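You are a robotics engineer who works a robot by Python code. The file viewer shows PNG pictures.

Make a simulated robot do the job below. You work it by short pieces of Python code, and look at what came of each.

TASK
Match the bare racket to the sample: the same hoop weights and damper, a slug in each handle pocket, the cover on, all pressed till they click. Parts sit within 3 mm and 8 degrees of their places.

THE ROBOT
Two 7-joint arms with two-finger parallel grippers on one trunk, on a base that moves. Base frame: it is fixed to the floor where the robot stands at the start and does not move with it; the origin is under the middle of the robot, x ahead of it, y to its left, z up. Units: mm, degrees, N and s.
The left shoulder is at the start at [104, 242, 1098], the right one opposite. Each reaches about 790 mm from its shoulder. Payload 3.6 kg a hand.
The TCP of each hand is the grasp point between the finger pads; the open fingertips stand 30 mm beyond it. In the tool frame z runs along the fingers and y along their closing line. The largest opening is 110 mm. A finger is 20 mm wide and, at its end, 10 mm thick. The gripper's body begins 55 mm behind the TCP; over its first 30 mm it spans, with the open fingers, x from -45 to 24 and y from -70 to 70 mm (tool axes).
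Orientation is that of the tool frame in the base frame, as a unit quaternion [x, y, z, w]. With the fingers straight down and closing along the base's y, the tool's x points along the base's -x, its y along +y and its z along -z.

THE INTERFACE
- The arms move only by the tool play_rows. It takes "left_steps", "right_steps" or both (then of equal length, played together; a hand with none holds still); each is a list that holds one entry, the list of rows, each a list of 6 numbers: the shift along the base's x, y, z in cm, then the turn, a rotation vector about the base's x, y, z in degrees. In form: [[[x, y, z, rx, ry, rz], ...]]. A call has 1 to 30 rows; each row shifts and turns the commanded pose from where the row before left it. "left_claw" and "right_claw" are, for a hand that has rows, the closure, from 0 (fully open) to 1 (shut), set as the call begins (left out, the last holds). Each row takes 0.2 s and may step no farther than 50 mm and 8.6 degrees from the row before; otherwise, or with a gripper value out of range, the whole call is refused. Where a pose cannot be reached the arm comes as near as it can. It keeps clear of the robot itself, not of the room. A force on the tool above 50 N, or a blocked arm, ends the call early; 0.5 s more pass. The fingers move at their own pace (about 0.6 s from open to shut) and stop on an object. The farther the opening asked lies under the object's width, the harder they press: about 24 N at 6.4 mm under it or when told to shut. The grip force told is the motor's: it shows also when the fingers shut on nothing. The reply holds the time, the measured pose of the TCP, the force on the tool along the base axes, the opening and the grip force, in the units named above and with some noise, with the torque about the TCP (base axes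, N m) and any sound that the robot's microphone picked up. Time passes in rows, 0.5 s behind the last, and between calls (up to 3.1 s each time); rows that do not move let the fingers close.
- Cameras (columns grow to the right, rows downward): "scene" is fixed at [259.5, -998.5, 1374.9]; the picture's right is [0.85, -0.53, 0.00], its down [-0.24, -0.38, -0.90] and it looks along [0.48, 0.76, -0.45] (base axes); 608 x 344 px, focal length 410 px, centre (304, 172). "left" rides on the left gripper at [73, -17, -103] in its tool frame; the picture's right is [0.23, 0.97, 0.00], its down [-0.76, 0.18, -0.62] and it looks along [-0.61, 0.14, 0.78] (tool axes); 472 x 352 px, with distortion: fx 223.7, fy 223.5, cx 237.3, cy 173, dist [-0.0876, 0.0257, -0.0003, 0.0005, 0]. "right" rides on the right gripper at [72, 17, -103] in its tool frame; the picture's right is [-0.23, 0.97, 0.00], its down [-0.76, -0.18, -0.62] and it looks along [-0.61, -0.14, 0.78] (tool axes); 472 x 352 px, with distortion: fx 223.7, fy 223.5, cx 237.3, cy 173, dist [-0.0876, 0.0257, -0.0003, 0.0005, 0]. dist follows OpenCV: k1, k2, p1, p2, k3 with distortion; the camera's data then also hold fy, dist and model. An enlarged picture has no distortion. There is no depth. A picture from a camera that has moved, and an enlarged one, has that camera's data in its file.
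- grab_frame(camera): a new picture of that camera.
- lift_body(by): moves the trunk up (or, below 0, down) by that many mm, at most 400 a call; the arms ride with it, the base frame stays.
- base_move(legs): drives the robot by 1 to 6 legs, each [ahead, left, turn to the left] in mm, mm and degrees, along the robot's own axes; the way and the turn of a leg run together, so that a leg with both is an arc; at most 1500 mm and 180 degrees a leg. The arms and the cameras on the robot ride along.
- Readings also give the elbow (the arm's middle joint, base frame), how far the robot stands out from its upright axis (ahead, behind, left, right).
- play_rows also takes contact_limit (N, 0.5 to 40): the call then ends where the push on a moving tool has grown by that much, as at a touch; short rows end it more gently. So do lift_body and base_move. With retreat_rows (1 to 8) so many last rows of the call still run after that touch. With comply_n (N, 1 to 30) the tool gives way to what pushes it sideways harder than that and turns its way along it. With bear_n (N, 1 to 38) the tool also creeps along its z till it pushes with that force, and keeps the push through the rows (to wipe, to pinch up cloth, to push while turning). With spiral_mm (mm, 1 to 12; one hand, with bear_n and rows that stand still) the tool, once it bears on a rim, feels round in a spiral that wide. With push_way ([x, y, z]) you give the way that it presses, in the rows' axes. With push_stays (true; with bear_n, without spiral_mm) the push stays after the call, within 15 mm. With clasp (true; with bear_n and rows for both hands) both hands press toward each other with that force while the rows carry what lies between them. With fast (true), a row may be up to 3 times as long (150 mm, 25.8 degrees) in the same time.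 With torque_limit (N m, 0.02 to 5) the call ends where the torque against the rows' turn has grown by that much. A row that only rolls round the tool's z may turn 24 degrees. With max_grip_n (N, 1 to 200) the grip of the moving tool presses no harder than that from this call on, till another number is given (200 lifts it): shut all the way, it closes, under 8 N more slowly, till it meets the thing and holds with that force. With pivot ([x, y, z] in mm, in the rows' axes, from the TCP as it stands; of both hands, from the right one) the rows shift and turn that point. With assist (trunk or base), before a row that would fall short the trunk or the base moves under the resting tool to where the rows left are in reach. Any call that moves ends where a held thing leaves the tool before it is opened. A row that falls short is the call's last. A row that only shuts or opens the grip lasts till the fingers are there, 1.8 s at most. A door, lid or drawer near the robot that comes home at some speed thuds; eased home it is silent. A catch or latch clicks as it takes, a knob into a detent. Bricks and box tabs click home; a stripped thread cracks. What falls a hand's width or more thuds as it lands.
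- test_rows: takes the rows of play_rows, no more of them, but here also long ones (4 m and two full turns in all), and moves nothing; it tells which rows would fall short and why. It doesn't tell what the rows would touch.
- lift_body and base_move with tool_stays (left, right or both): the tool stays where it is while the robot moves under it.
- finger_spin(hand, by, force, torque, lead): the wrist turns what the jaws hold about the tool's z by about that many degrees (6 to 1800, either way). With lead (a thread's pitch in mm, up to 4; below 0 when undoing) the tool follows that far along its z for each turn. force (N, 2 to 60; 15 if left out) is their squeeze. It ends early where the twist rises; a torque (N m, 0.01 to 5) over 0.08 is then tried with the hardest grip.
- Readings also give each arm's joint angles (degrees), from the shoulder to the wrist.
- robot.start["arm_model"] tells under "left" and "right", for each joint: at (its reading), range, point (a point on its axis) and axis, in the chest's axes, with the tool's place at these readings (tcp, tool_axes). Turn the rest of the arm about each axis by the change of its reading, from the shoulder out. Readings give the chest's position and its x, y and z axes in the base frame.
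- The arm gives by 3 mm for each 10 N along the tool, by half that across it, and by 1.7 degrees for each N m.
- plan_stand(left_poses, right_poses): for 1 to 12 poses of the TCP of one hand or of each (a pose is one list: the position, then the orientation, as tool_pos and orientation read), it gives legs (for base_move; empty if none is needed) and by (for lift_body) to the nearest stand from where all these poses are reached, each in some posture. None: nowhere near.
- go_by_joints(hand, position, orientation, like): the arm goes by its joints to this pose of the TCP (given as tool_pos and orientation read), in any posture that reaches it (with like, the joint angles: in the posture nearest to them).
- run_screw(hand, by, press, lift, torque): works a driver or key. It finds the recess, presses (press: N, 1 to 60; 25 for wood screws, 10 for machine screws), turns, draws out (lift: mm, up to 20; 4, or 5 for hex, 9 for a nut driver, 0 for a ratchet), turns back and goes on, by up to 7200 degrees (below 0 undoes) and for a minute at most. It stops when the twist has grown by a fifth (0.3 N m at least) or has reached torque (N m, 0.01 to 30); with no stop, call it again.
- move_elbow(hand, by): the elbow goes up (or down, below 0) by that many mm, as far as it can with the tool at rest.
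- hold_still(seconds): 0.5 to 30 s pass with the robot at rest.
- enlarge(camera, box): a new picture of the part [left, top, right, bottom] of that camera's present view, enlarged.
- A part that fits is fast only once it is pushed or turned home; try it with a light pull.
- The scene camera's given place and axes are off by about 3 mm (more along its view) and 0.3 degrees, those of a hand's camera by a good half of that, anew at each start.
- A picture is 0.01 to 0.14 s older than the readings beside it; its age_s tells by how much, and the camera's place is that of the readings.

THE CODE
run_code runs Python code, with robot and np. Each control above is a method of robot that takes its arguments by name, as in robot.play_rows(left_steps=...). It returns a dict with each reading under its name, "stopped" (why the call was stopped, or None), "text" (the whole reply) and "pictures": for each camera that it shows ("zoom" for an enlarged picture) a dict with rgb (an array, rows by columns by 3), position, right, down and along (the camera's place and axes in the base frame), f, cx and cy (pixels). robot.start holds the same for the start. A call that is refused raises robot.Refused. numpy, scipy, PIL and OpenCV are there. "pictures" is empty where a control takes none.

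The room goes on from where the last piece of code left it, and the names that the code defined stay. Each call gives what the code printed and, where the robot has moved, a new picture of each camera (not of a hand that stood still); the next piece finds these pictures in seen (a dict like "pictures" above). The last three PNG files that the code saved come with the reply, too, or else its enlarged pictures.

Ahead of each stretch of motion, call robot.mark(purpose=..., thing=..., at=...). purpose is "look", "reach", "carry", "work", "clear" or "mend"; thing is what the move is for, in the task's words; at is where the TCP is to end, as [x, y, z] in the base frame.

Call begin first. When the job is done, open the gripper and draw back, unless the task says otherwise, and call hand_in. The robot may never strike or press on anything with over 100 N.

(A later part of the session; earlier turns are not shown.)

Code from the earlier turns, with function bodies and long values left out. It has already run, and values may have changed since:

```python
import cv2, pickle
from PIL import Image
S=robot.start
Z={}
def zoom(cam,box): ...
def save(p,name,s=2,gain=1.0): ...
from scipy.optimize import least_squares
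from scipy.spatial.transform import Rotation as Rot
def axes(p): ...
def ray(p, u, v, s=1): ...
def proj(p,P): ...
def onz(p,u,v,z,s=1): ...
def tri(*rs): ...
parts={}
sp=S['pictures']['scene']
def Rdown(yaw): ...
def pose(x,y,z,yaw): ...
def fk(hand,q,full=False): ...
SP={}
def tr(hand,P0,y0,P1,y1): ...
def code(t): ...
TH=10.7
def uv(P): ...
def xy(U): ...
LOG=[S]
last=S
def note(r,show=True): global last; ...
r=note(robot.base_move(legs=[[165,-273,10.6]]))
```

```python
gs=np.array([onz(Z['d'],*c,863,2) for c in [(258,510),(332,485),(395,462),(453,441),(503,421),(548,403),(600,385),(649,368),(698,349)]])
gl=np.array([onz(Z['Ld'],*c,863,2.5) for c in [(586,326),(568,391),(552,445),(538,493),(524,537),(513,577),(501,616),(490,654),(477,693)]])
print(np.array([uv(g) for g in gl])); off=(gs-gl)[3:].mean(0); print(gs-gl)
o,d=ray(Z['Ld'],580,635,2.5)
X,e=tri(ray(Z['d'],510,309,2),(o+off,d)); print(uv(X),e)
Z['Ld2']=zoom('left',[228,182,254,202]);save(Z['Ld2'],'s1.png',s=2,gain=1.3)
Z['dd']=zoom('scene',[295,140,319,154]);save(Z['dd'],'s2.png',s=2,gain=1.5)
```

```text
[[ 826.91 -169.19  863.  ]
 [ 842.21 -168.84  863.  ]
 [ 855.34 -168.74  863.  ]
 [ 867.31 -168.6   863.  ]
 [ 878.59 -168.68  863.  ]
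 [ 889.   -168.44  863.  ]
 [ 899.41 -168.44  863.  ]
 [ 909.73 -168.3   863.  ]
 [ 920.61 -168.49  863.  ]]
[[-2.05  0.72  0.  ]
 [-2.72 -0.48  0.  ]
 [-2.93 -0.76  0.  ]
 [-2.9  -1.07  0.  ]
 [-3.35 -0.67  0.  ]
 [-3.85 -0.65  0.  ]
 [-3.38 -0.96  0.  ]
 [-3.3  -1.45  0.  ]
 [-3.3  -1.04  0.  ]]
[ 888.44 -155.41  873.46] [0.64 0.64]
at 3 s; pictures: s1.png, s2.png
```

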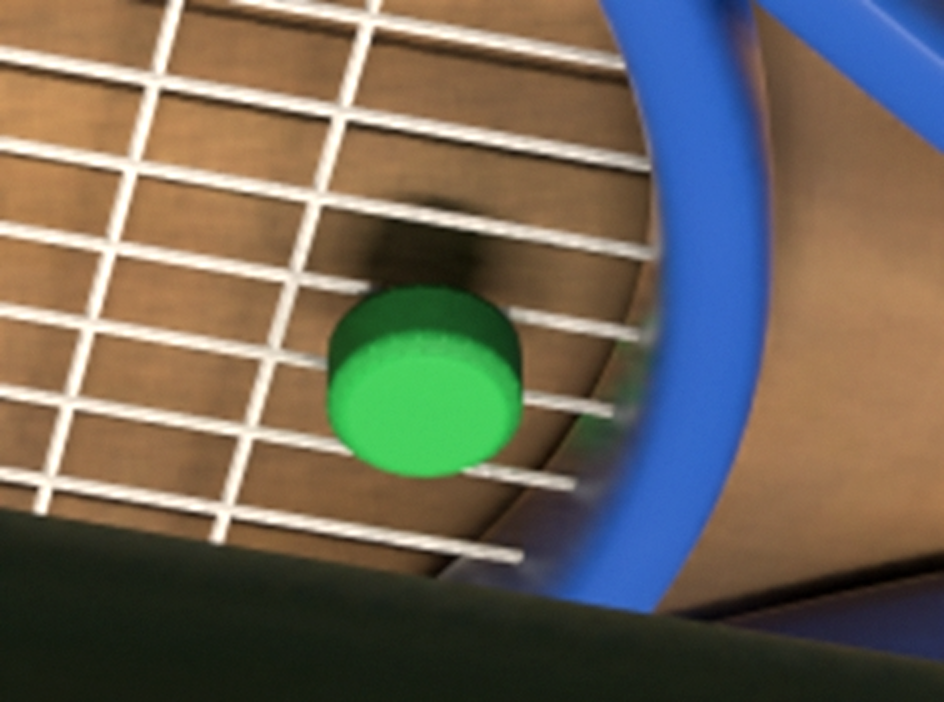

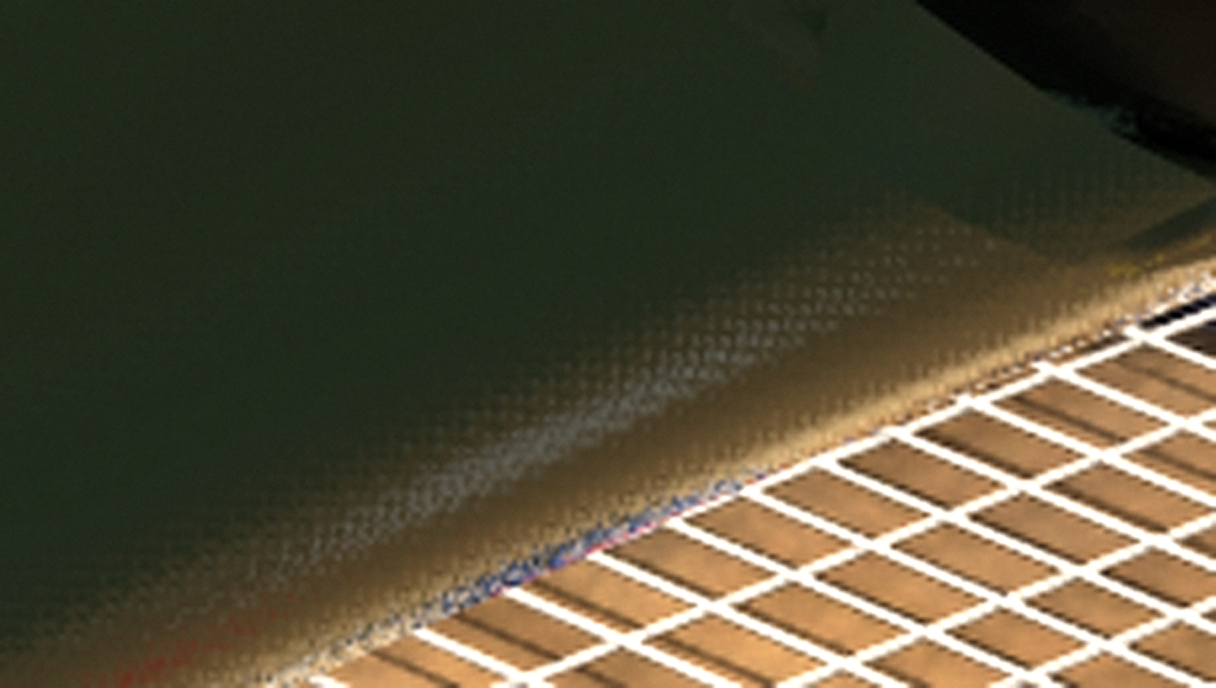

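```python
from scipy.interpolate import CubicSpline, PchipInterpolator
from scipy.ndimage import map_coordinates, gaussian_filter
MNT={'left':(np.array([73,-17,-103.]),np.array([[0.23,0.97,0],[-0.76,0.18,-0.62],[-0.61,0.14,0.78]])),
     'right':(np.array([72,17,-103.]),np.array([[-0.23,0.97,0],[-0.76,-0.18,-0.62],[-0.61,-0.14,0.78]]))}
def cur(hand,r=None):
    r=r or last
    return np.array(r[hand+'_tool_pos'],float),Rot.from_quat(r[hand+'_orientation'])
def yawof(R,near):
    x=-R.as_matrix()[:,0]; y=np.degrees(np.arctan2(x[1],x[0])); return near+((y-near+180)%360-180)
YAW={'left':10.6,'right':10.6}
def path(hand,wps,yaw,n=None,vmax=42,wmax=8.0,P0=None,R0=None,ys=(0,1),y0=None,Rend=None):
    # smooth path through the way points, ending with the fingers down at that yaw
    if P0 is None: P0,R0=cur(hand)
    y0=yawof(R0,YAW[hand] if y0 is None else y0)
    W=np.vstack([P0]+[np.array(w,float) for w in wps])
    # round the corners (Chaikin)
    C=W.copy()
    for it in range(4):
        if len(C)<3: break
        N=[C[0]]
        for i in range(len(C)-1):
            a,b=C[i],C[i+1]; L=np.linalg.norm(b-a); f=min(0.25,25/2**it/max(L,1e-6))
            if i>0:N.append(a+f*(b-a))
            if i<len(C)-2:N.append(b-f*(b-a))
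        N.append(C[-1]); C=np.array(N)
    s=np.r_[0,np.cumsum(np.linalg.norm(np.diff(C,axis=0),axis=1))]; L=s[-1]
    def prof(n,ramp=0.25):
        t=(np.arange(n)+.5)/n; v=np.minimum(1,np.minimum(t,1-t)/ramp+0.12); return np.r_[0,np.cumsum(v)]/v.sum()
    m=n or 2
    while True:
        f=prof(m); g=prof(m,0.1)
        g=np.clip((g-ys[0])/(ys[1]-ys[0]),0,1)
        if n or (np.diff(f).max()*L<=vmax and np.diff(g).max()*abs(yaw-y0)<=wmax): break
        m+=1
    Ps=np.c_[[np.interp(f*L,s+np.arange(len(s))*1e-9,C[:,k]) for k in range(3)]].T
    E0=(R0*Rdown(y0).inv()).as_rotvec(); E1=np.zeros(3) if Rend is None else Rend
    Rs=[Rot.from_rotvec(E0*(1-gi)+E1*gi)*Rdown(y0+(yaw-y0)*gi) for gi in g]
    rows=[list((Ps[i+1]-Ps[i])/10)+list((Rs[i+1]*Rs[i].inv()).as_rotvec(degrees=True)) for i in range(m)]
    return [[float(v) for v in r] for r in rows]
ZR=[0.]*6
def claw(mm): return float(1-mm/110.)
def test(hand,rows):
    return robot.test_rows(**{hand+'_steps':[rows]})['text']
def play(hand,rows,gap=None,yaw=None,**kw):
    a={hand+'_steps':[rows]}
    if gap is not None: a[hand+'_claw']=claw(gap)
    r=robot.play_rows(**a,**kw); note(r,False)
    if yaw is not None: YAW[hand]=yaw
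    brief(r,hand); return r
def brief(r,hand):
    P,R=cur(hand,r)
    print('t',r['time'],hand,P,'yaw %.1f'%yawof(R,YAW[hand]),'F',r[hand+'_contact_force'],'T',r[hand+'_torque'],'gap',r[hand+'_finger_gap'],'grip',r[hand+'_grasp_force'],'q',r[hand+'_joint angles'],'stop',r['stopped'])
    for l in r['text'].split('\n'):
        if not any(l.startswith(k) for k in ['time','left_t','right_t','left_o','right_o','left_c','right_c','left_f','right_f','left_g','right_g','left_j','right_j','left_e','right_e','chest','stands','trunk','robot x']): print('   >>',l)
rows=path('left',[[688,72,1000],[688,72,925]],37)
print(len(rows),test('left',rows))
# whole cycle, as a check
def longrows(hand,seq):
    P,R=cur(hand); y=yawof(R,YAW[hand]); out=[]
    for Q,w in seq:
        Q=np.array(Q,float); k=int(abs(w-y)//120)+1
        for i in range(k): out.append([float(v) for v in list((Q-P)/10/k)+[0,0,(w-y)/k]])
        P,y=Q,w
    return out
print(test('left',longrows('left',[([688,72,925],37),([688,72,882],37),([660,20,980],45),([505,-236,970],97),([505,-236,928],97),([505,-236,970],97),([680,381,930],57),([680,381,882],57),([660,340,980],60),([576,-363,970],145),([576,-363,928],145)])))
```

```text
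12 every row is in reach
left hand would fall short: row 10 (row 10: the arm would meet the other arm; short by 30.0 mm and 4.0 degrees; another posture of the arm reaches the last pose; with assist the robot looks for a place from which the rows are in reach)
at 3 s; pictures: scene
```

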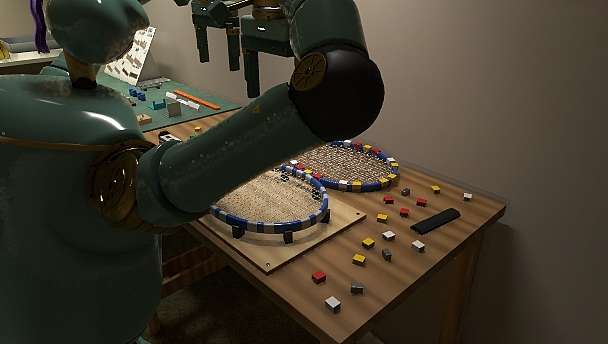

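```python
rl=path('left',[[686,68,1010],[688,72,925]],37,n=15)
rr=path('right',[[584,-572,1010],[585,-575,925]],-84,n=15)
print(np.abs(np.array(rr)).max(0),robot.test_rows(left_steps=[rl],right_steps=[rr])['text'])
robot.mark(purpose='reach',thing='yellow and white hoop weights',at=[688,72,925])
r=note(robot.play_rows(left_steps=[rl],right_steps=[rr],left_claw=claw(34),right_claw=claw(34)))
YAW.update(left=37,right=-84)
print(r['pictures'].keys())
```

```text
[0.26 1.48 2.65 0.01 0.01 6.8 ] every row is in reach
time: 7.3
left_tool_pos: [687.7, 74.2, 923.9]
left_orientation: [-0.318, 0.948, 0.002, 0.0]
left_contact_force: [-0.5, -0.1, 0.5]
left_torque: [-0.02, 0.07, 0.04]
left_finger_gap: 33.8
left_grasp_force: 0.1
left_joint angles: [116.5, 43.4, -105.1, 96.5, -112.2, 100.0, -133.0]
right_tool_pos: [585.9, -574.0, 923.5]
right_orientation: [0.668, 0.744, 0.001, 0.0]
right_contact_force: [0.2, 0.0, 0.2]
right_torque: [-0.02, 0.04, -0.01]
right_finger_gap: 34.0
right_grasp_force: 0.1
right_joint angles: [138.3, 98.9, -118.0, 138.7, -130.0, 121.1, -85.7]
left joints allow a turn about the tool's z of: [40.0, -330.0]
right joints allow a turn about the tool's z of: [260.0, -90.0]
robot x, y, heading: [192.4, -251.7, 10.6]
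dict_keys([])
at 7 s; pictures: scene, right, left
```

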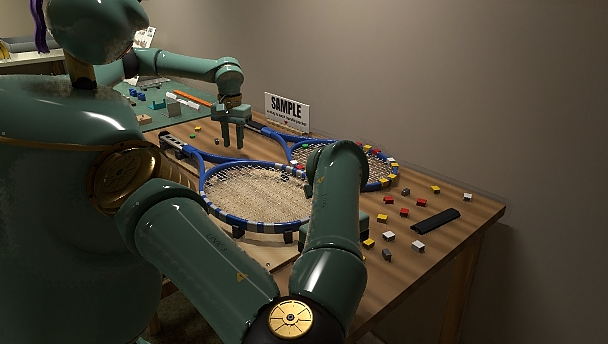

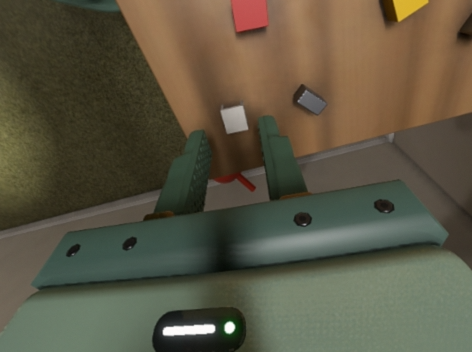

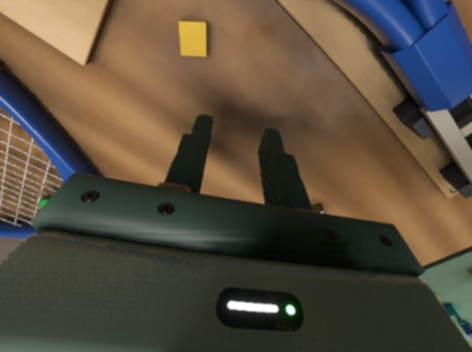

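```python
print(last['right_elbow'],last['left_elbow'],last['chest position'])
L=seen['left'];R_=seen['right']
print(L['position'],L['along'],R_['position'])
print('Y6 now',onz(L,193,39,861),'W4',onz(R_,234,120,861))
print('Y6 start',onz(S['pictures']['left'],222,169,861),'scene',onz(Z['b3'],488,84,861,2))
print('pred',proj(L,[688,72,861]),proj(R_,[585.3,-575.6,861]))
Z['a1']=zoom('left',[150,5,290,175]);save(Z['a1'],'s1.png',s=2.5,gain=1.3)
Z['a2']=zoom('right',[170,85,300,185]);save(Z['a2'],'s2.png',s=2.5,gain=1.3)
save(Z['Ly'],'s3.png')
```

```text
[385.5, -782.4, 1073.4] [450.0, 238.9, 1144.9] [275.6, -239.5, 1102.1]
[ 638.9   15.6 1026.8] [ 0.4   0.48 -0.78] [ 594.9 -500.5 1026.5]
Y6 now [673.85  12.42 861.  ] W4 [ 583.02 -576.82  861.  ]
Y6 start [686.43  72.24 861.  ] scene [690.54  74.01 861.  ]
pred [[235.04 116.06]] [[236.65 118.27]]
at 7 s; pictures: s1.png, s2.png, s3.png
```

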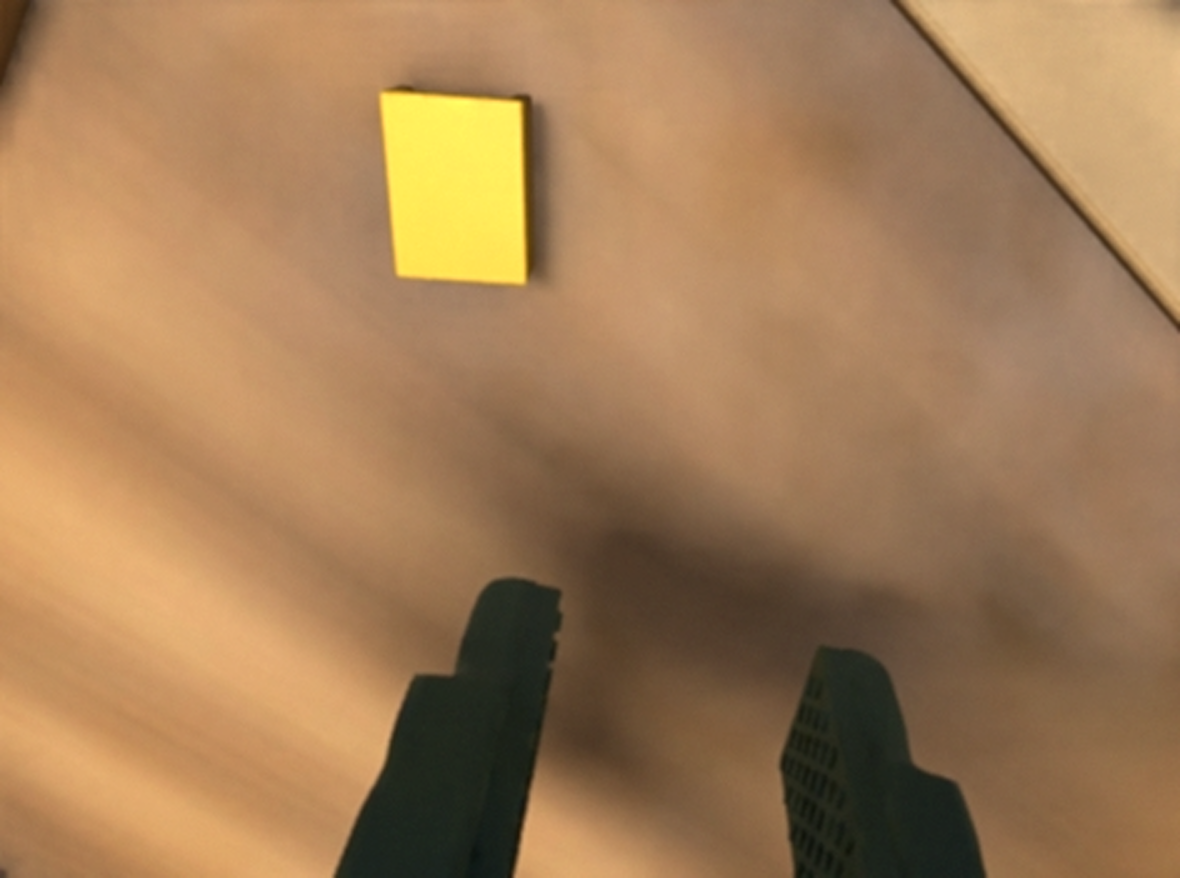

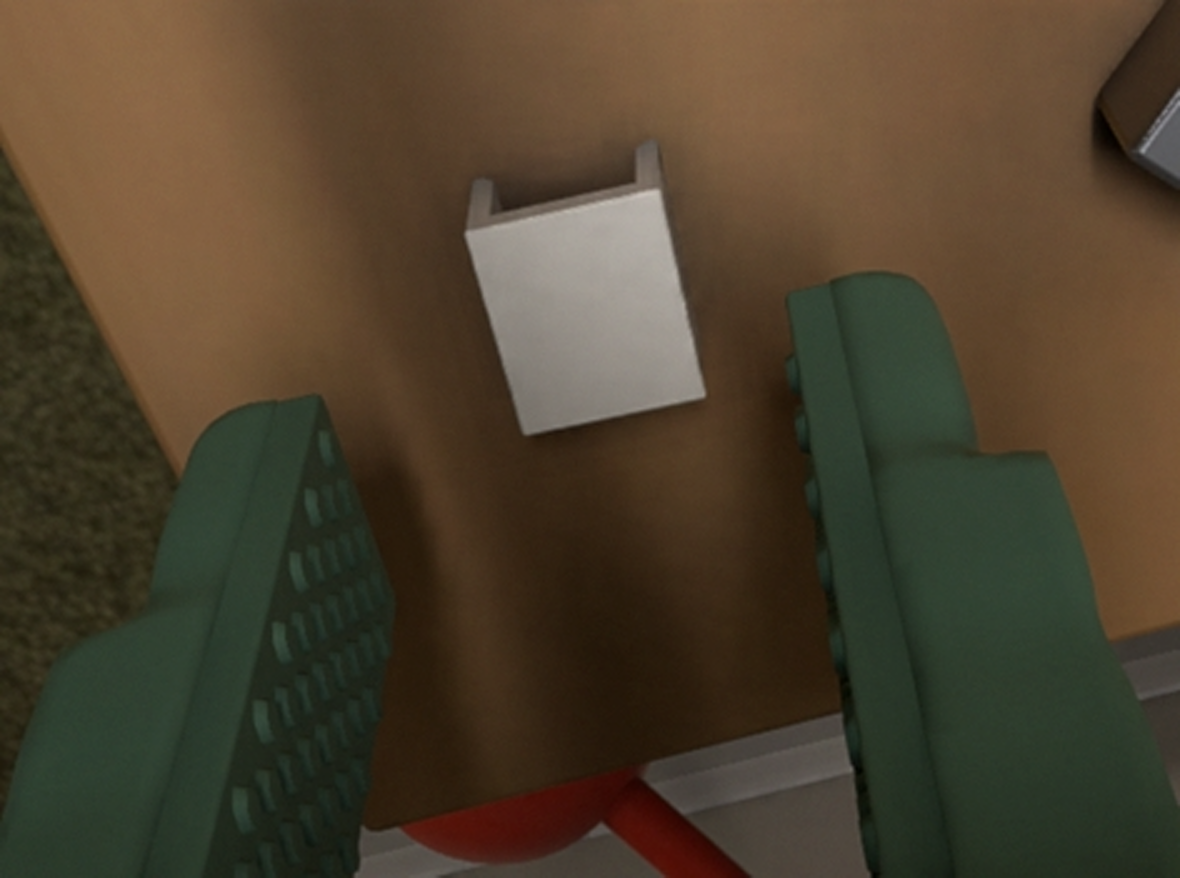

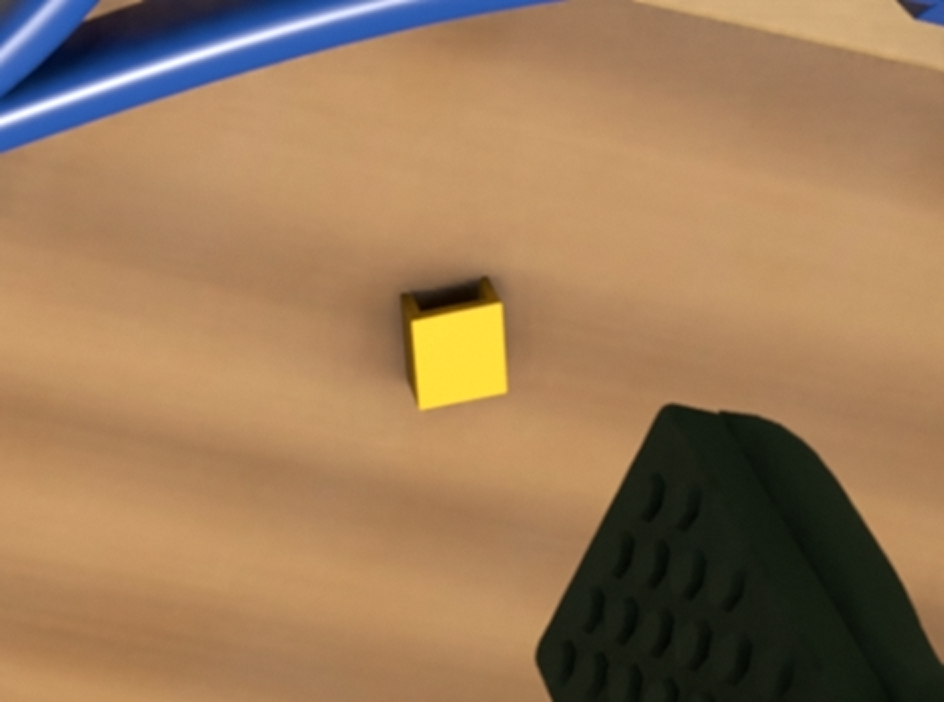

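```python
print('Ly',[onz(Z['Ly'],*c,861,2) for c in [(412,321),(502,301),(508,392),(420,410)]])
print('now',[onz(Z['a1'],*c,861,2.5) for c in [(381,92),(524,99),(526,284),(397,275)]])
print('Rh',onz(Z['Rh'],1160,580,861,2.5))
print('board corner now',onz(L,88,66,860),' Lh',onz(Z['Lh'],948,730,860,2.5))
print(proj(sp,[[674,12,861],[688,72,861]]))
Z['t']=zoom('scene',[190,110,291,167]);save(Z['t'],'s1.png',gain=1.3)
Z['t2']=zoom('left',[0,0,472,352]);save(Z['t2'],'s2.png',gain=1.3)
```

```text
Ly [array([685.99,  56.09, 861.  ]), array([675.01,  69.96, 861.  ]), array([691.73,  82.85, 861.  ]), array([702.52,  68.81, 861.  ])]
now [array([673.33,  -0.74, 861.  ]), array([660.21,  11.12, 861.  ]), array([674.65,  25.98, 861.  ]), array([687.31,  13.99, 861.  ])]
Rh [689.79  71.82 861.  ]
board corner now [743.39 -25.94 860.  ]  Lh [747.19 -31.17 860.  ]
[[238.94 165.57]
 [235.02 157.31]]
at 7 s; pictures: s1.png, s2.png
```

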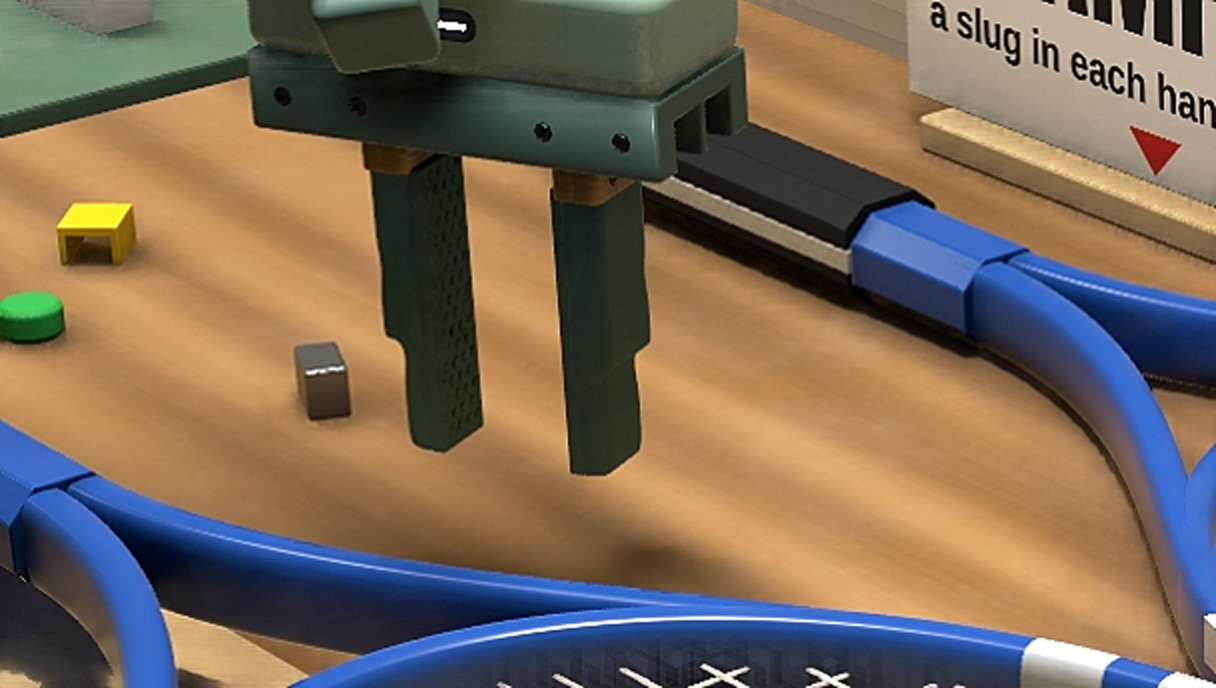

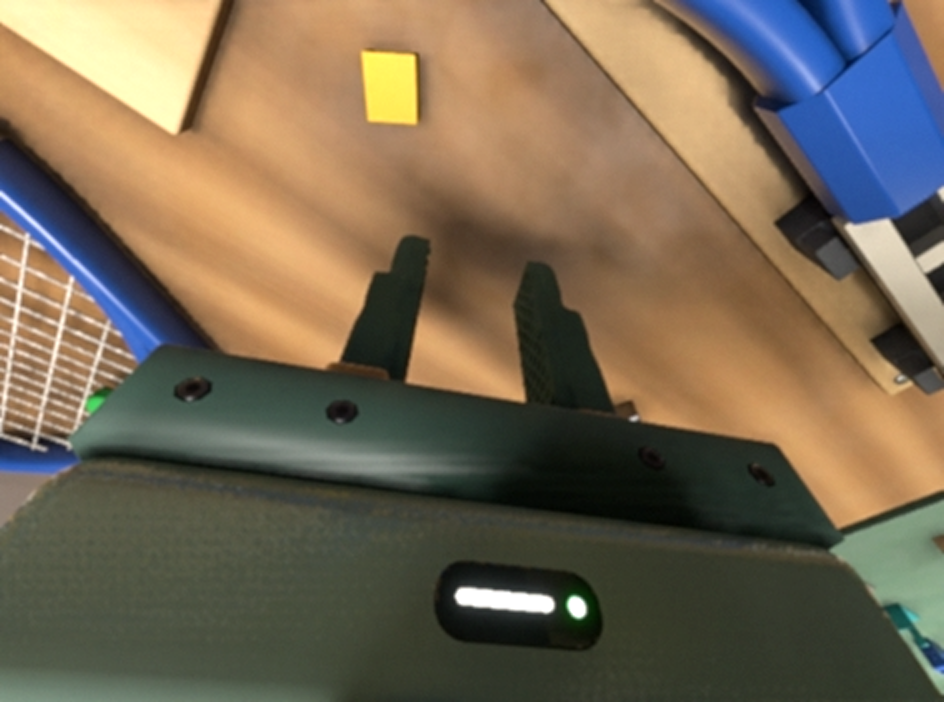

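```python
def nominal(hand):
    t,A=MNT[hand]; return t,A
# nominal mounts from readings so far
CAMS={'left':[],'right':[]}
def addcam(hand,p,r):
    P,R=cur(hand,r); Rm=R.as_matrix()
    CAMS[hand].append((Rm.T@(p['position']-P),axes(p)@Rm))
for h,ps in dict(left=[(S['pictures']['left'],LOG[0]),(Z['Lh'],LOG[1]),(L,LOG[2])],right=[(S['pictures']['right'],LOG[0]),(Z['Rh'],LOG[1]),(R_,LOG[2])]).items():
    for p,r in ps: addcam(h,p,r)
    for t,A in CAMS[h]: print(h,t,A.round(4).tolist())
def setmount():
    for h in CAMS:
        t=np.mean([c[0] for c in CAMS[h]],0); A=Rot.from_matrix([c[1] for c in CAMS[h]]).mean().as_matrix(); MNT[h]=(t,A)
setmount()
def intool(hand,p):
    q=dict(p); t,A=MNT[hand]; q['position']=t; q['right'],q['down'],q['along']=A; return q
q=intool('right',Z['a2']); print([onz(q,*c,30,2.5) for c in [(322,395),(395,603),(786,294)]])
q=intool('left',Z['a1']); print([onz(q,*c,30,2.5) for c in [(560,589),(820,646),(781,765)]])
q=intool('right',Z['Rh']); print([onz(q,*c,30,2.5) for c in [(349,578),(349,708)]])
q=intool('right',Z['R1']); print([onz(q,*c,30,2.5) for c in [(987,107),(987,265),(12,316),(80,445)]])
q=intool('left',Z['L2']); print([onz(q,*c,30,2.5) for c in [(934,378),(838,553)]])
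q=intool('left',Z['L1']); print([onz(q,*c,30,2.5) for c in [(968,367),(970,520)]])

def edgefit(p,model,th0,ws=(10,5,3),step=4,prior=None,sig=1.0,ret=False,mask=None):
    # model(th)-> (P (N,3), T (N,3)) edge points and tangents
    im=gaussian_filter(p['rgb'].astype(float),(sig,sig,0)); H,W=im.shape[:2]; th=np.array(th0,float)
    for w in ws:
        P,T=model(th); a=proj(p,P); b=proj(p,P+T*0.1); t=b-a; t/=np.linalg.norm(t,axis=1)[:,None]; n=np.c_[-t[:,1],t[:,0]]
        ds=np.arange(-w-1,w+1.01,0.25)
        pr=0
        for k in (-1.5,0,1.5):
            xs=a[:,0,None]+n[:,0,None]*ds+t[:,0,None]*k-0.5; ys=a[:,1,None]+n[:,1,None]*ds+t[:,1,None]*k-0.5
            pr=pr+np.stack([map_coordinates(im[...,c],[ys,xs],order=1,mode='nearest') for c in range(3)],-1)/3
        g=np.linalg.norm(pr[:,4:]-pr[:,:-4],axis=-1); dd=ds[2:-2]
        j=np.argmax(g*np.exp(-0.5*(dd/(1.5*w))**2),1); gm=g[np.arange(len(g)),j]
        wt=np.where((g>0.7*gm[:,None])&(np.abs(dd[None]-dd[j][:,None])<2),g-0.7*gm[:,None],0)+1e-12
        d=(wt*dd).sum(1)/wt.sum(1); e=a+n*d[:,None]
        ok=(gm>2.5)&(a[:,0]>3)&(a[:,0]<W-3)&(a[:,1]>3)&(a[:,1]<H-3)&(j>0)&(j<len(dd)-1)
        if mask is not None: ok&=mask(a)
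        def res(x):
            r=((proj(p,model(x)[0])-e)*n).sum(1)[ok]
            return r if prior is None else np.r_[r,prior(x)]
        f=least_squares(res,th,loss='cauchy',f_scale=max(0.4,w/5),x_scale=1.0); th=f.x
    r=res(th)[:ok.sum()]
    return th,dict(med=float(np.median(np.abs(r))),n=int(ok.sum()),N=len(ok),e=e[ok],nrm=n[ok],ok=ok)
def segs(S_,n=14,m=0.1):
    P=[];T=[]
    for a,b in S_:
        a=np.array(a,float);b=np.array(b,float)
        for t in np.linspace(m,1-m,n): P.append(a+(b-a)*t);T.append((b-a)/np.linalg.norm(b-a))
    return np.array(P),np.array(T)
def rect(x,y,z,yaw,L,W):
    c,s=np.cos(np.radians(yaw)),np.sin(np.radians(yaw))
    return [np.array([x+c*a*L/2-s*b*W/2,y+s*a*L/2+c*b*W/2,z]) for a,b in [(1,1),(1,-1),(-1,-1),(-1,1)]]
def rectm(x,y,z,yaw,L,W):
    C=rect(x,y,z,yaw,L,W); return segs([(C[i],C[(i+1)%4]) for i in range(4)])
def overlay(p,P,name,s=2,gain=1.3,e=None):
    im=np.clip(p['rgb']*gain,0,255).astype(np.uint8); im=cv2.resize(im,None,fx=s,fy=s,interpolation=cv2.INTER_CUBIC)
    for a in proj(p,P)*s-0.5: cv2.circle(im,(int(round(a[0]*8)),int(round(a[1]*8))),10,(255,0,255),-1,cv2.LINE_AA,3)
    if e is not None:
        for a in e*s-0.5: cv2.circle(im,(int(round(a[0]*8)),int(round(a[1]*8))),6,(0,255,0),-1,cv2.LINE_AA,3)
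    Image.fromarray(im).save(name)
def zoomat(cam,p,P,half):
    c=proj(p,P)[0]; W,H=(608,344) if cam=='scene' else (472,352); hh=half*H/W
    x=np.clip(c[0],half,W-half);y=np.clip(c[1],hh,H-hh)
    return zoom(cam,[x-half,y-hh,x+half,y+hh])
for cam,p,P,yw,nm in [('left',L,[673.8,12.5,861],46,'s1.png'),('right',R_,[583,-576.8,861],96,'s2.png')]:
    z=zoomat(cam,p,P,42); Z['c'+cam]=z
    m=lambda t:rectm(t[0],t[1],861,t[2],t[3],t[4])
    th,i=edgefit(z,m,[P[0],P[1],yw,21,17.7],ws=(12,6,3,2)); print(cam,th,i['med'],i['n']); overlay(z,m(th)[0],nm)
```

```text
left [  71.13  -17.06 -103.2 ] [[0.2273, 0.9738, -0.0005], [-0.7624, 0.1777, -0.6222], [-0.6058, 0.1418, 0.7829]]
left [  72.69  -18.31 -102.36] [[0.2302, 0.9731, 0.0018], [-0.7601, 0.181, -0.6241], [-0.6076, 0.1423, 0.7814]]
left [  74.14  -16.93 -103.06] [[0.2264, 0.974, 0.0022], [-0.7618, 0.1785, -0.6228], [-0.607, 0.1394, 0.7824]]
right [  72.9   16.3 -104.2] [[-0.2283, 0.9736, 0.0014], [-0.7612, -0.1776, -0.6237], [-0.6069, -0.1435, 0.7817]]
right [  70.95   16.15 -103.46] [[-0.2279, 0.9737, -0.0019], [-0.7604, -0.1792, -0.6243], [-0.6082, -0.1408, 0.7812]]
right [  72.25   16.99 -102.88] [[-0.2294, 0.9733, -0.0005], [-0.7616, -0.1799, -0.6226], [-0.6061, -0.1424, 0.7826]]
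[array([  9.52, -20.92,  30.  ]), array([-10.03, -21.12,  30.  ]), array([ 9.54, 15.2 , 30.  ])]
[array([ 10.75, -19.08,  30.  ]), array([10.68, 16.15, 30.  ]), array([-8.74, 16.45, 30.  ])]
[array([ 9.29, 53.83, 30.  ]), array([-9.19, 53.75, 30.  ])]
[array([ 9.18, 53.82, 30.  ]), array([-10.15,  53.74,  30.  ]), array([  9.49, -59.55,  30.  ]), array([ -9.98, -59.9 ,  30.  ])]
[array([10.7 , 53.58, 30.  ]), array([-7.75, 53.24, 30.  ])]
[array([ 10.69, -56.23,  30.  ]), array([ -8.09, -56.05,  30.  ])]
left [674.04  12.55  46.78  20.46  17.4 ] 0.0840772830600145 56
right [ 583.53 -577.16   96.02   21.03   17.87] 0.04075517427339653 56
at 7 s; pictures: s1.png, s2.png
```

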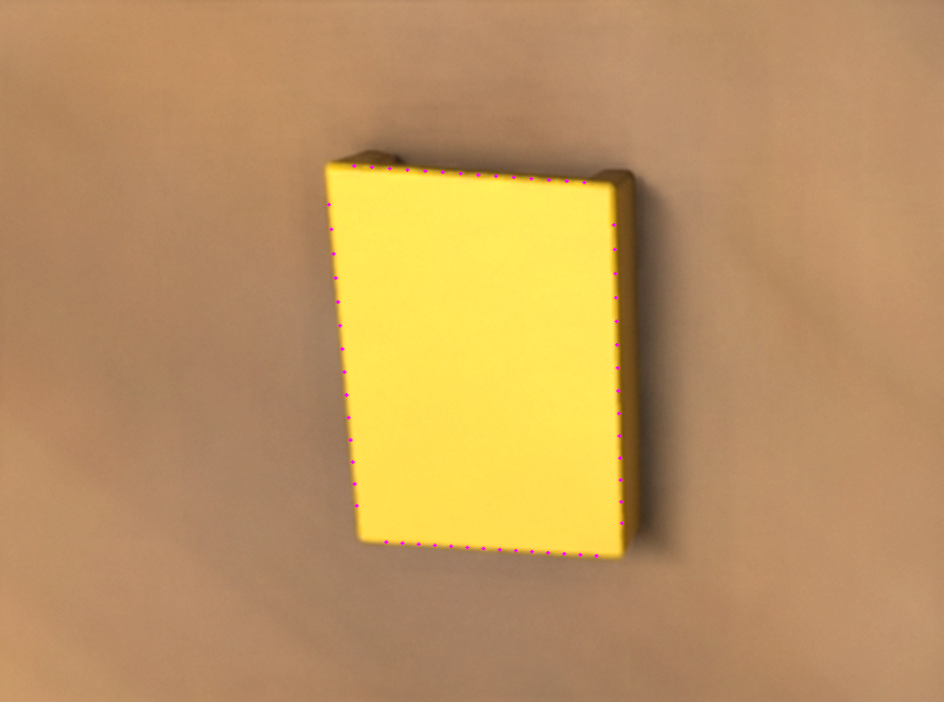

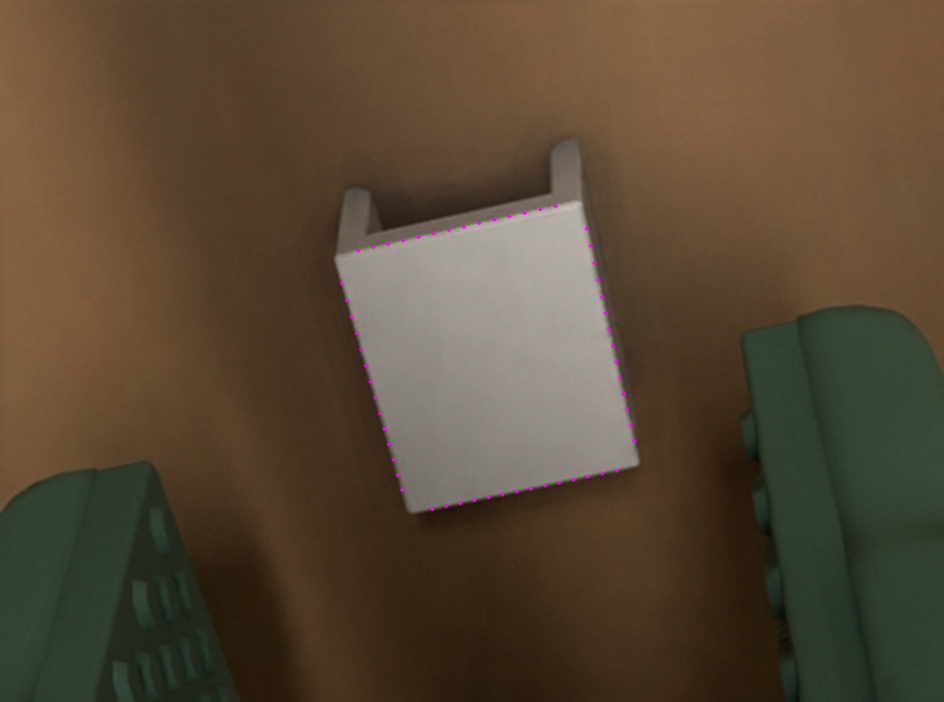

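```python
def rectify(p,u0,u1,v0,v1,z,res=3):
    U,V=np.meshgrid(np.arange(u0,u1,1/res),np.arange(v0,v1,1/res),indexing='ij')
    c,s=np.cos(np.radians(TH)),np.sin(np.radians(TH))
    P=np.c_[(U*c-V*s).ravel(),(U*s+V*c).ravel(),np.full(U.size,z)]
    a=proj(p,P)-0.5
    return cv2.remap(p['rgb'],a[:,0].reshape(U.shape).astype(np.float32),a[:,1].reshape(U.shape).astype(np.float32),cv2.INTER_CUBIC)
from scipy.signal import find_peaks
for k in ['Lh','Rh','b']:
    im=rectify(Z[k],430,730,-520,-140,893); Image.fromarray(im).save('r_%s.png'%k)
    b=im[...,2].astype(float)
    pu=np.median(b[:,(520-350)*3:(520-290)*3],1); pv=np.median(b[(560-430)*3:(600-430)*3],0)
    print(k,'mains',430+find_peaks(gaussian_filter(pu,1.5),prominence=12)[0]/3)
    print(k,'crosses',-520+find_peaks(gaussian_filter(pv,1.5),prominence=12)[0]/3)
```

```text
Lh mains [500.33 517.   531.33 544.33 556.   567.   577.67 588.   598.67 609.67 621.33 634.33 648.67 665.33 684.33 716.33]
Lh crosses [-509.67 -473.67 -456.33 -439.   -421.33 -404.   -390.   -376.33 -362.67 -348.67 -335.   -321.33 -307.33 -293.67 -280.   -266.   -252.33 -234.33 -216.33
 -198.67 -169.   -157.33]
Rh mains [436.67 456.67 480.67 500.   516.67 531.33 544.33 556.33 567.67 578.33 588.67 599.33 610.67 622.33 635.67]
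Rh crosses [-504.33 -475.   -457.33 -439.67 -422.   -404.33 -390.67 -376.67 -362.67 -348.67 -334.67 -321.   -307.   -293.   -279.   -265.   -251.33 -233.   -215.
 -197.   -191.33 -178.   -172.33 -149.  ]
b mains [464.33 482.   491.33 501.   517.   531.67 544.67 556.33 567.33 577.67 588.33 599.   609.67 621.33 634.33 648.33 660.   664.67 683.67 728.  ]
b crosses [-486.67 -469.33 -452.   -434.67 -417.   -399.67 -386.   -375.   -371.67 -358.   -344.33 -330.33 -316.67 -303.   -289.   -275.33 -261.33 -247.67 -230.
 -212.   -194.   -170.33]
at 7 s; pictures: r_Lh.png, r_Rh.png, r_b.png
```

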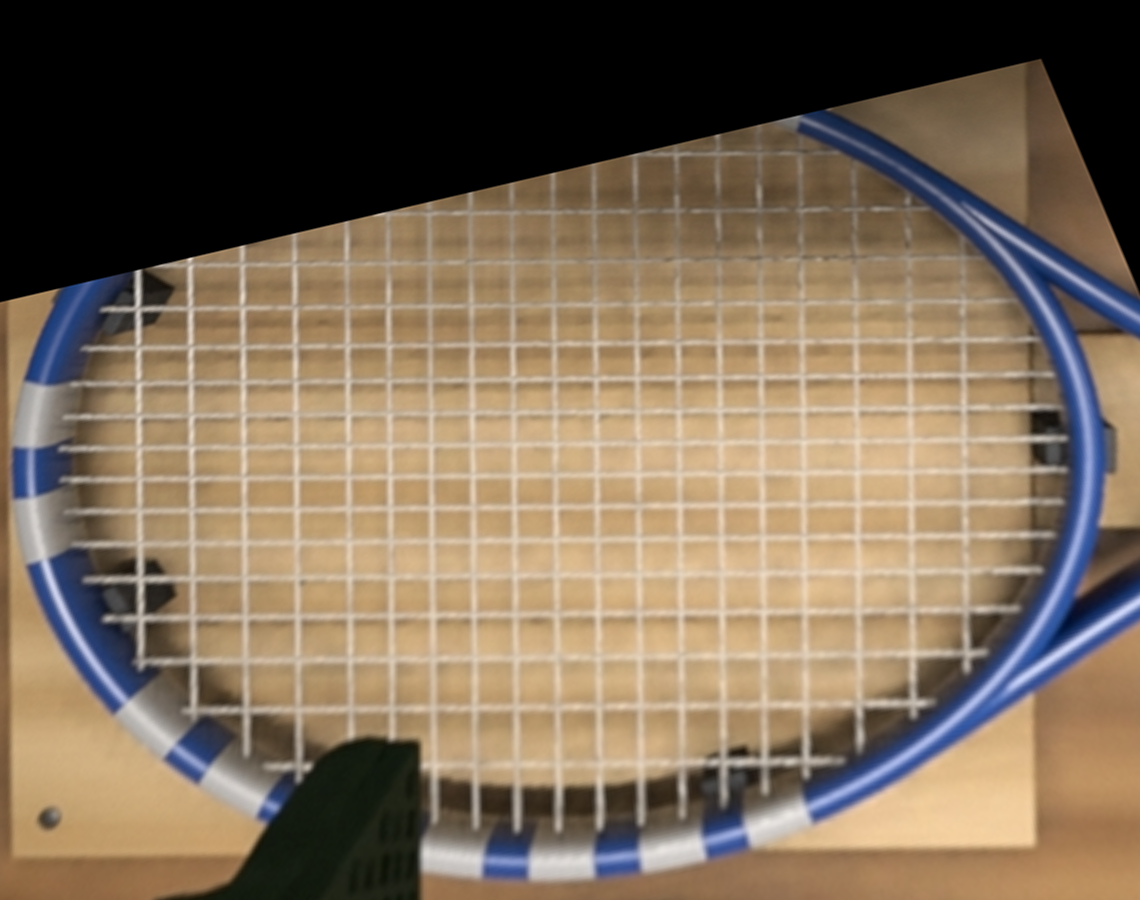

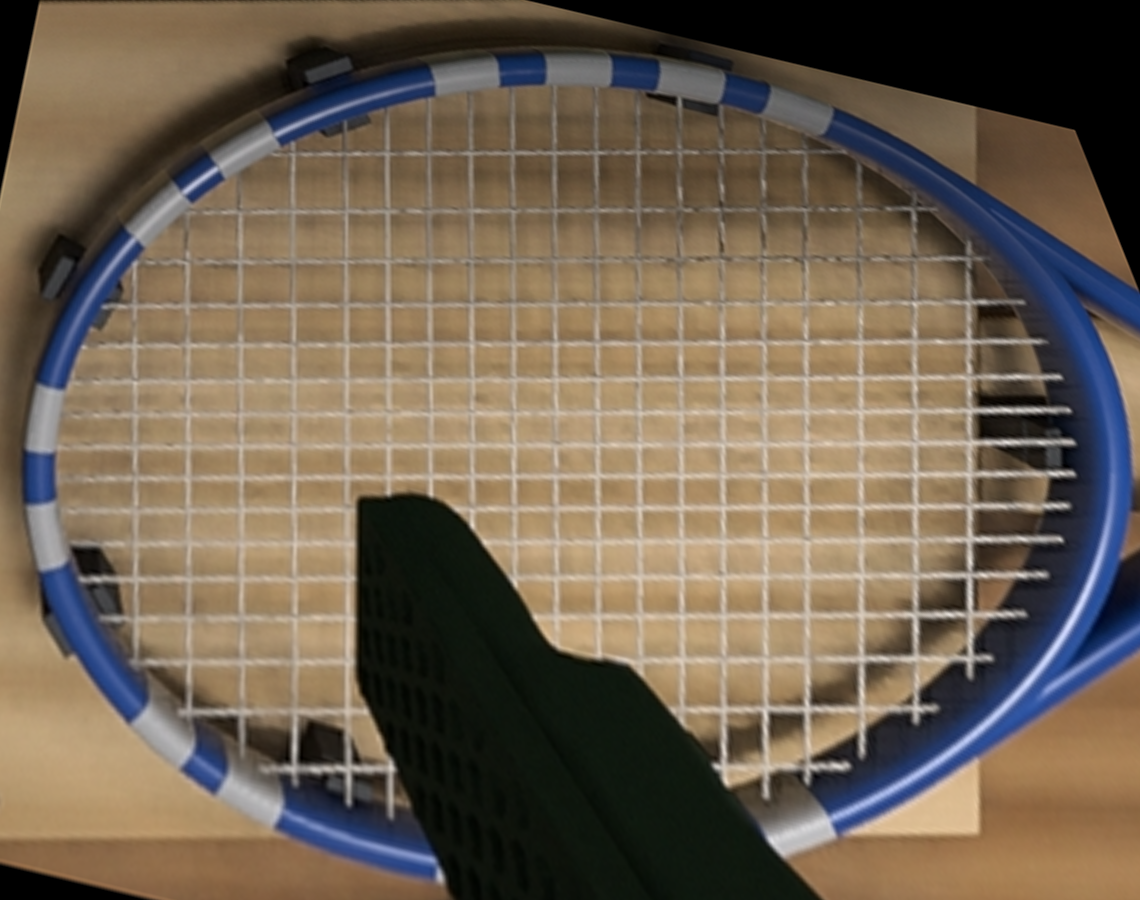

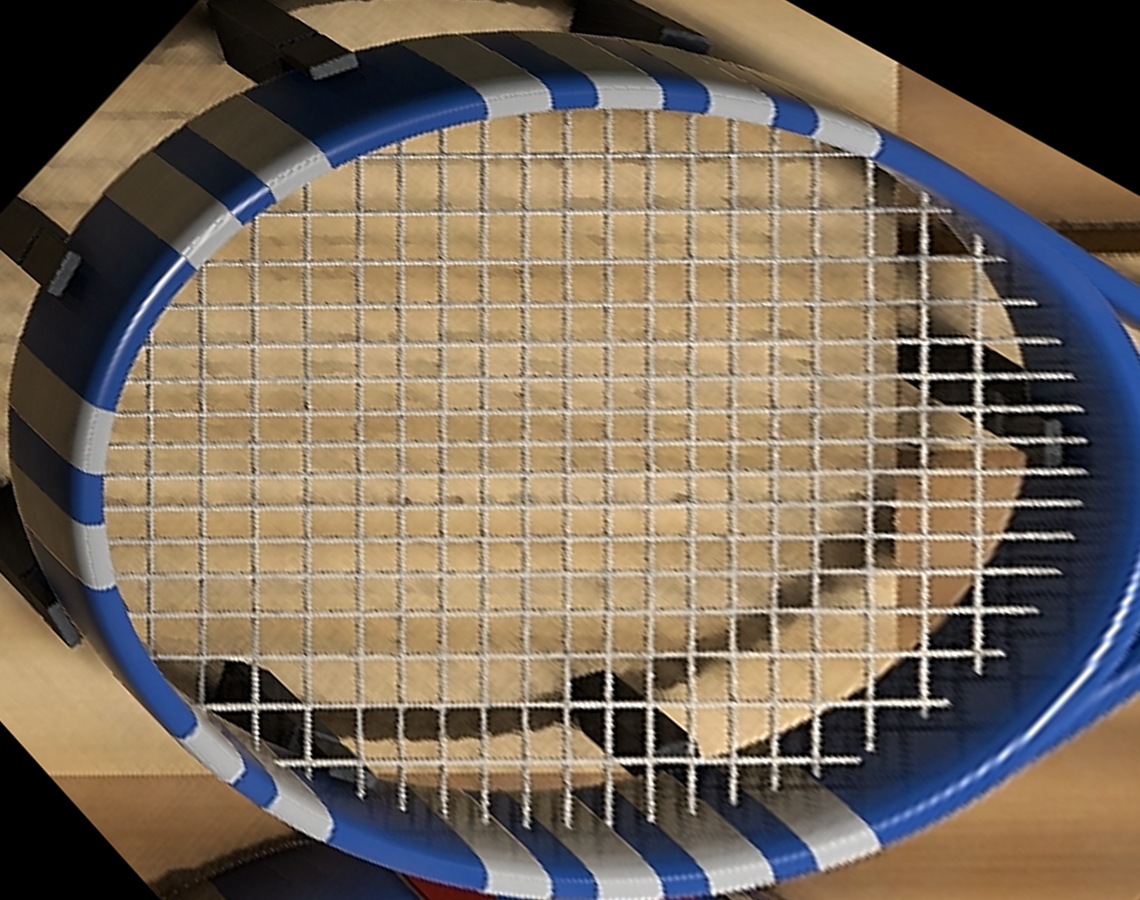

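```python
MA=np.array([5.3,15.8,26.7,38.4,51.4,65.6,82.2,101.4])
CR=np.array([-138.6,-121,-103.8,-86.3,-68.8,-55,-41.3,-27.5,-13.8,0,13.8,27.5,41.3,55,68.9,82.7,100.8,118.8,136.7])
def r2w(rk,Q):
    # racket frame: a across (away from robot), b toward the handle, h above the strings
    Q=np.atleast_2d(Q); c,s=np.cos(np.radians(rk[3])),np.sin(np.radians(rk[3]))
    return np.c_[rk[0]+c*Q[:,0]-s*Q[:,1],rk[1]+s*Q[:,0]+c*Q[:,1],rk[2]+Q[:,2]]
def w2r(rk,P):
    P=np.atleast_2d(P)-np.array(rk[:3]); c,s=np.cos(np.radians(rk[3])),np.sin(np.radians(rk[3]))
    return np.c_[c*P[:,0]+s*P[:,1],-s*P[:,0]+c*P[:,1],P[:,2]]
def corr(p,d):
    q=dict(p); A=axes(p); q['position']=p['position']+A.T@np.array(d[:3])
    A2=Rot.from_rotvec(np.array(d[3:6]),degrees=True).as_matrix().T@A
    q['right'],q['down'],q['along']=A2; return q
def gridpts(MA,CR,sub=1):
    M=np.r_[-MA[::-1],MA]; Q=[];T=[]
    fr=[0.5] if sub==1 else [0.3,0.5,0.7]
    for m in M:
        for j in range(len(CR)-1):
            for f in fr: Q.append([m,CR[j]+(CR[j+1]-CR[j])*f,0]);T.append([0,1,0])
    for c in CR:
        for j in range(len(M)-1):
            for f in fr: Q.append([M[j]+(M[j+1]-M[j])*f,c,0]);T.append([1,0,0])
    return np.array(Q,float),np.array(T,float)
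GQ,GT=gridpts(MA,CR); GIN=(GQ[:,0]/116)**2+(GQ[:,1]/157)**2<1
def ridges(p,rk,Q,T,wmm=2.5):
    P=r2w(rk,Q); a=proj(p,P); b=proj(p,r2w(rk,Q+T)); c=proj(p,r2w(rk,Q+T[:,[1,0,2]]))
    t=b-a; tl=np.linalg.norm(t,axis=1); t=t/tl[:,None]; n=np.c_[-t[:,1],t[:,0]]; sc_=np.abs(((c-a)*n).sum(1))
    im=gaussian_filter(p['rgb'][...,2].astype(float),0.6); H,W=im.shape
    ds=np.arange(-wmm-1.6,wmm+1.61,0.1); pr=0
    for k in (-1.2,-0.6,0,0.6,1.2):
        xs=a[:,0,None]+n[:,0,None]*ds*sc_[:,None]+(t[:,0]*k*tl)[:,None]-0.5; ys=a[:,1,None]+n[:,1,None]*ds*sc_[:,None]+(t[:,1]*k*tl)[:,None]-0.5
        pr=pr+map_coordinates(im,[ys,xs],order=1,mode='nearest')/5
    pr=gaussian_filter(pr,(0,2))
    g=pr[:,16:-16]-np.maximum(pr[:,:-32],pr[:,32:]); g2=pr[:,16:-16]-(pr[:,:-32]+pr[:,32:])/2; dd=ds[16:-16]
    j=g2.argmax(1); ii=np.arange(len(g)); gm=g2[ii,j]
    wt=np.where((g2>0.5*gm[:,None])&(np.abs(dd[None]-dd[j][:,None])<1.2),g2-0.5*gm[:,None],0)+1e-12
    d=(wt*dd).sum(1)/wt.sum(1)
    front=((P-p['position'])@p['along'])>40
    ok=front&(g[ii,j]>9)&(j>1)&(j<len(dd)-2)&(a[:,0]>6)&(a[:,0]<W-6)&(a[:,1]>6)&(a[:,1]<H-6)
    return a+n*(d*sc_)[:,None],n,ok,sc_
RK=np.r_[xy([583,-335]),893,10.3]
def fitgrid(p,rk,free=(0,1,3),ws=(5,2.5,1.5),Q=None,T=None):
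    rk=np.array(rk,float); free=list(free)
    if Q is None: Q,T=GQ[GIN],GT[GIN]
    for w in ws:
        e,n,ok,sc_=ridges(p,rk,Q,T,w)
        def res(x):
            k=rk.copy();k[free]=x; return (((proj(p,r2w(k,Q))-e)*n).sum(1)/sc_)[ok]
        f=least_squares(res,rk[free],loss='cauchy',f_scale=w/6); rk[free]=f.x
    r=res(f.x); ok2=ok.copy(); ok2[ok]=np.abs(r)<0.9
    return rk,dict(e=e,n=n,ok=ok2,sc=sc_,med=np.median(np.abs(r)))
GV={}
for k,cam,view in [('b','scene',0),('b1','scene',0),('b2','scene',0),('b3','scene',0),('L1','left',0),('R1','right',0),('Lh','left',1),('Rh','right',1)]:
    rk0=RK.copy()
    if cam=='scene': rk0[:2]+=xy([0,4.5])
    rk,i=fitgrid(Z[k],rk0); print(k,rk,i['ok'].sum(),i['med']); GV[k]=(cam,view,i)
```

```text
b [ 634.26 -216.57  893.     11.01] 513 0.20102033392743676
b1 [ 634.33 -216.59  893.     10.95] 287 0.15188357045286116
b2 [ 634.34 -216.78  893.     10.96] 275 0.1486234541331904
b3 [ 634.23 -216.61  893.     11.  ] 386 0.18824840507881896
L1 [ 635.08 -218.61  893.     11.24] 299 0.12387315527611661
R1 [ 633.45 -223.68  893.     11.17] 304 0.30681711112300186
Lh [ 635.1  -220.98  893.     11.26] 500 0.09947290181452774
Rh [ 635.37 -220.24  893.     11.03] 320 0.44147788027777274
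at 7 s; pictures: none, as the robot has not moved
```

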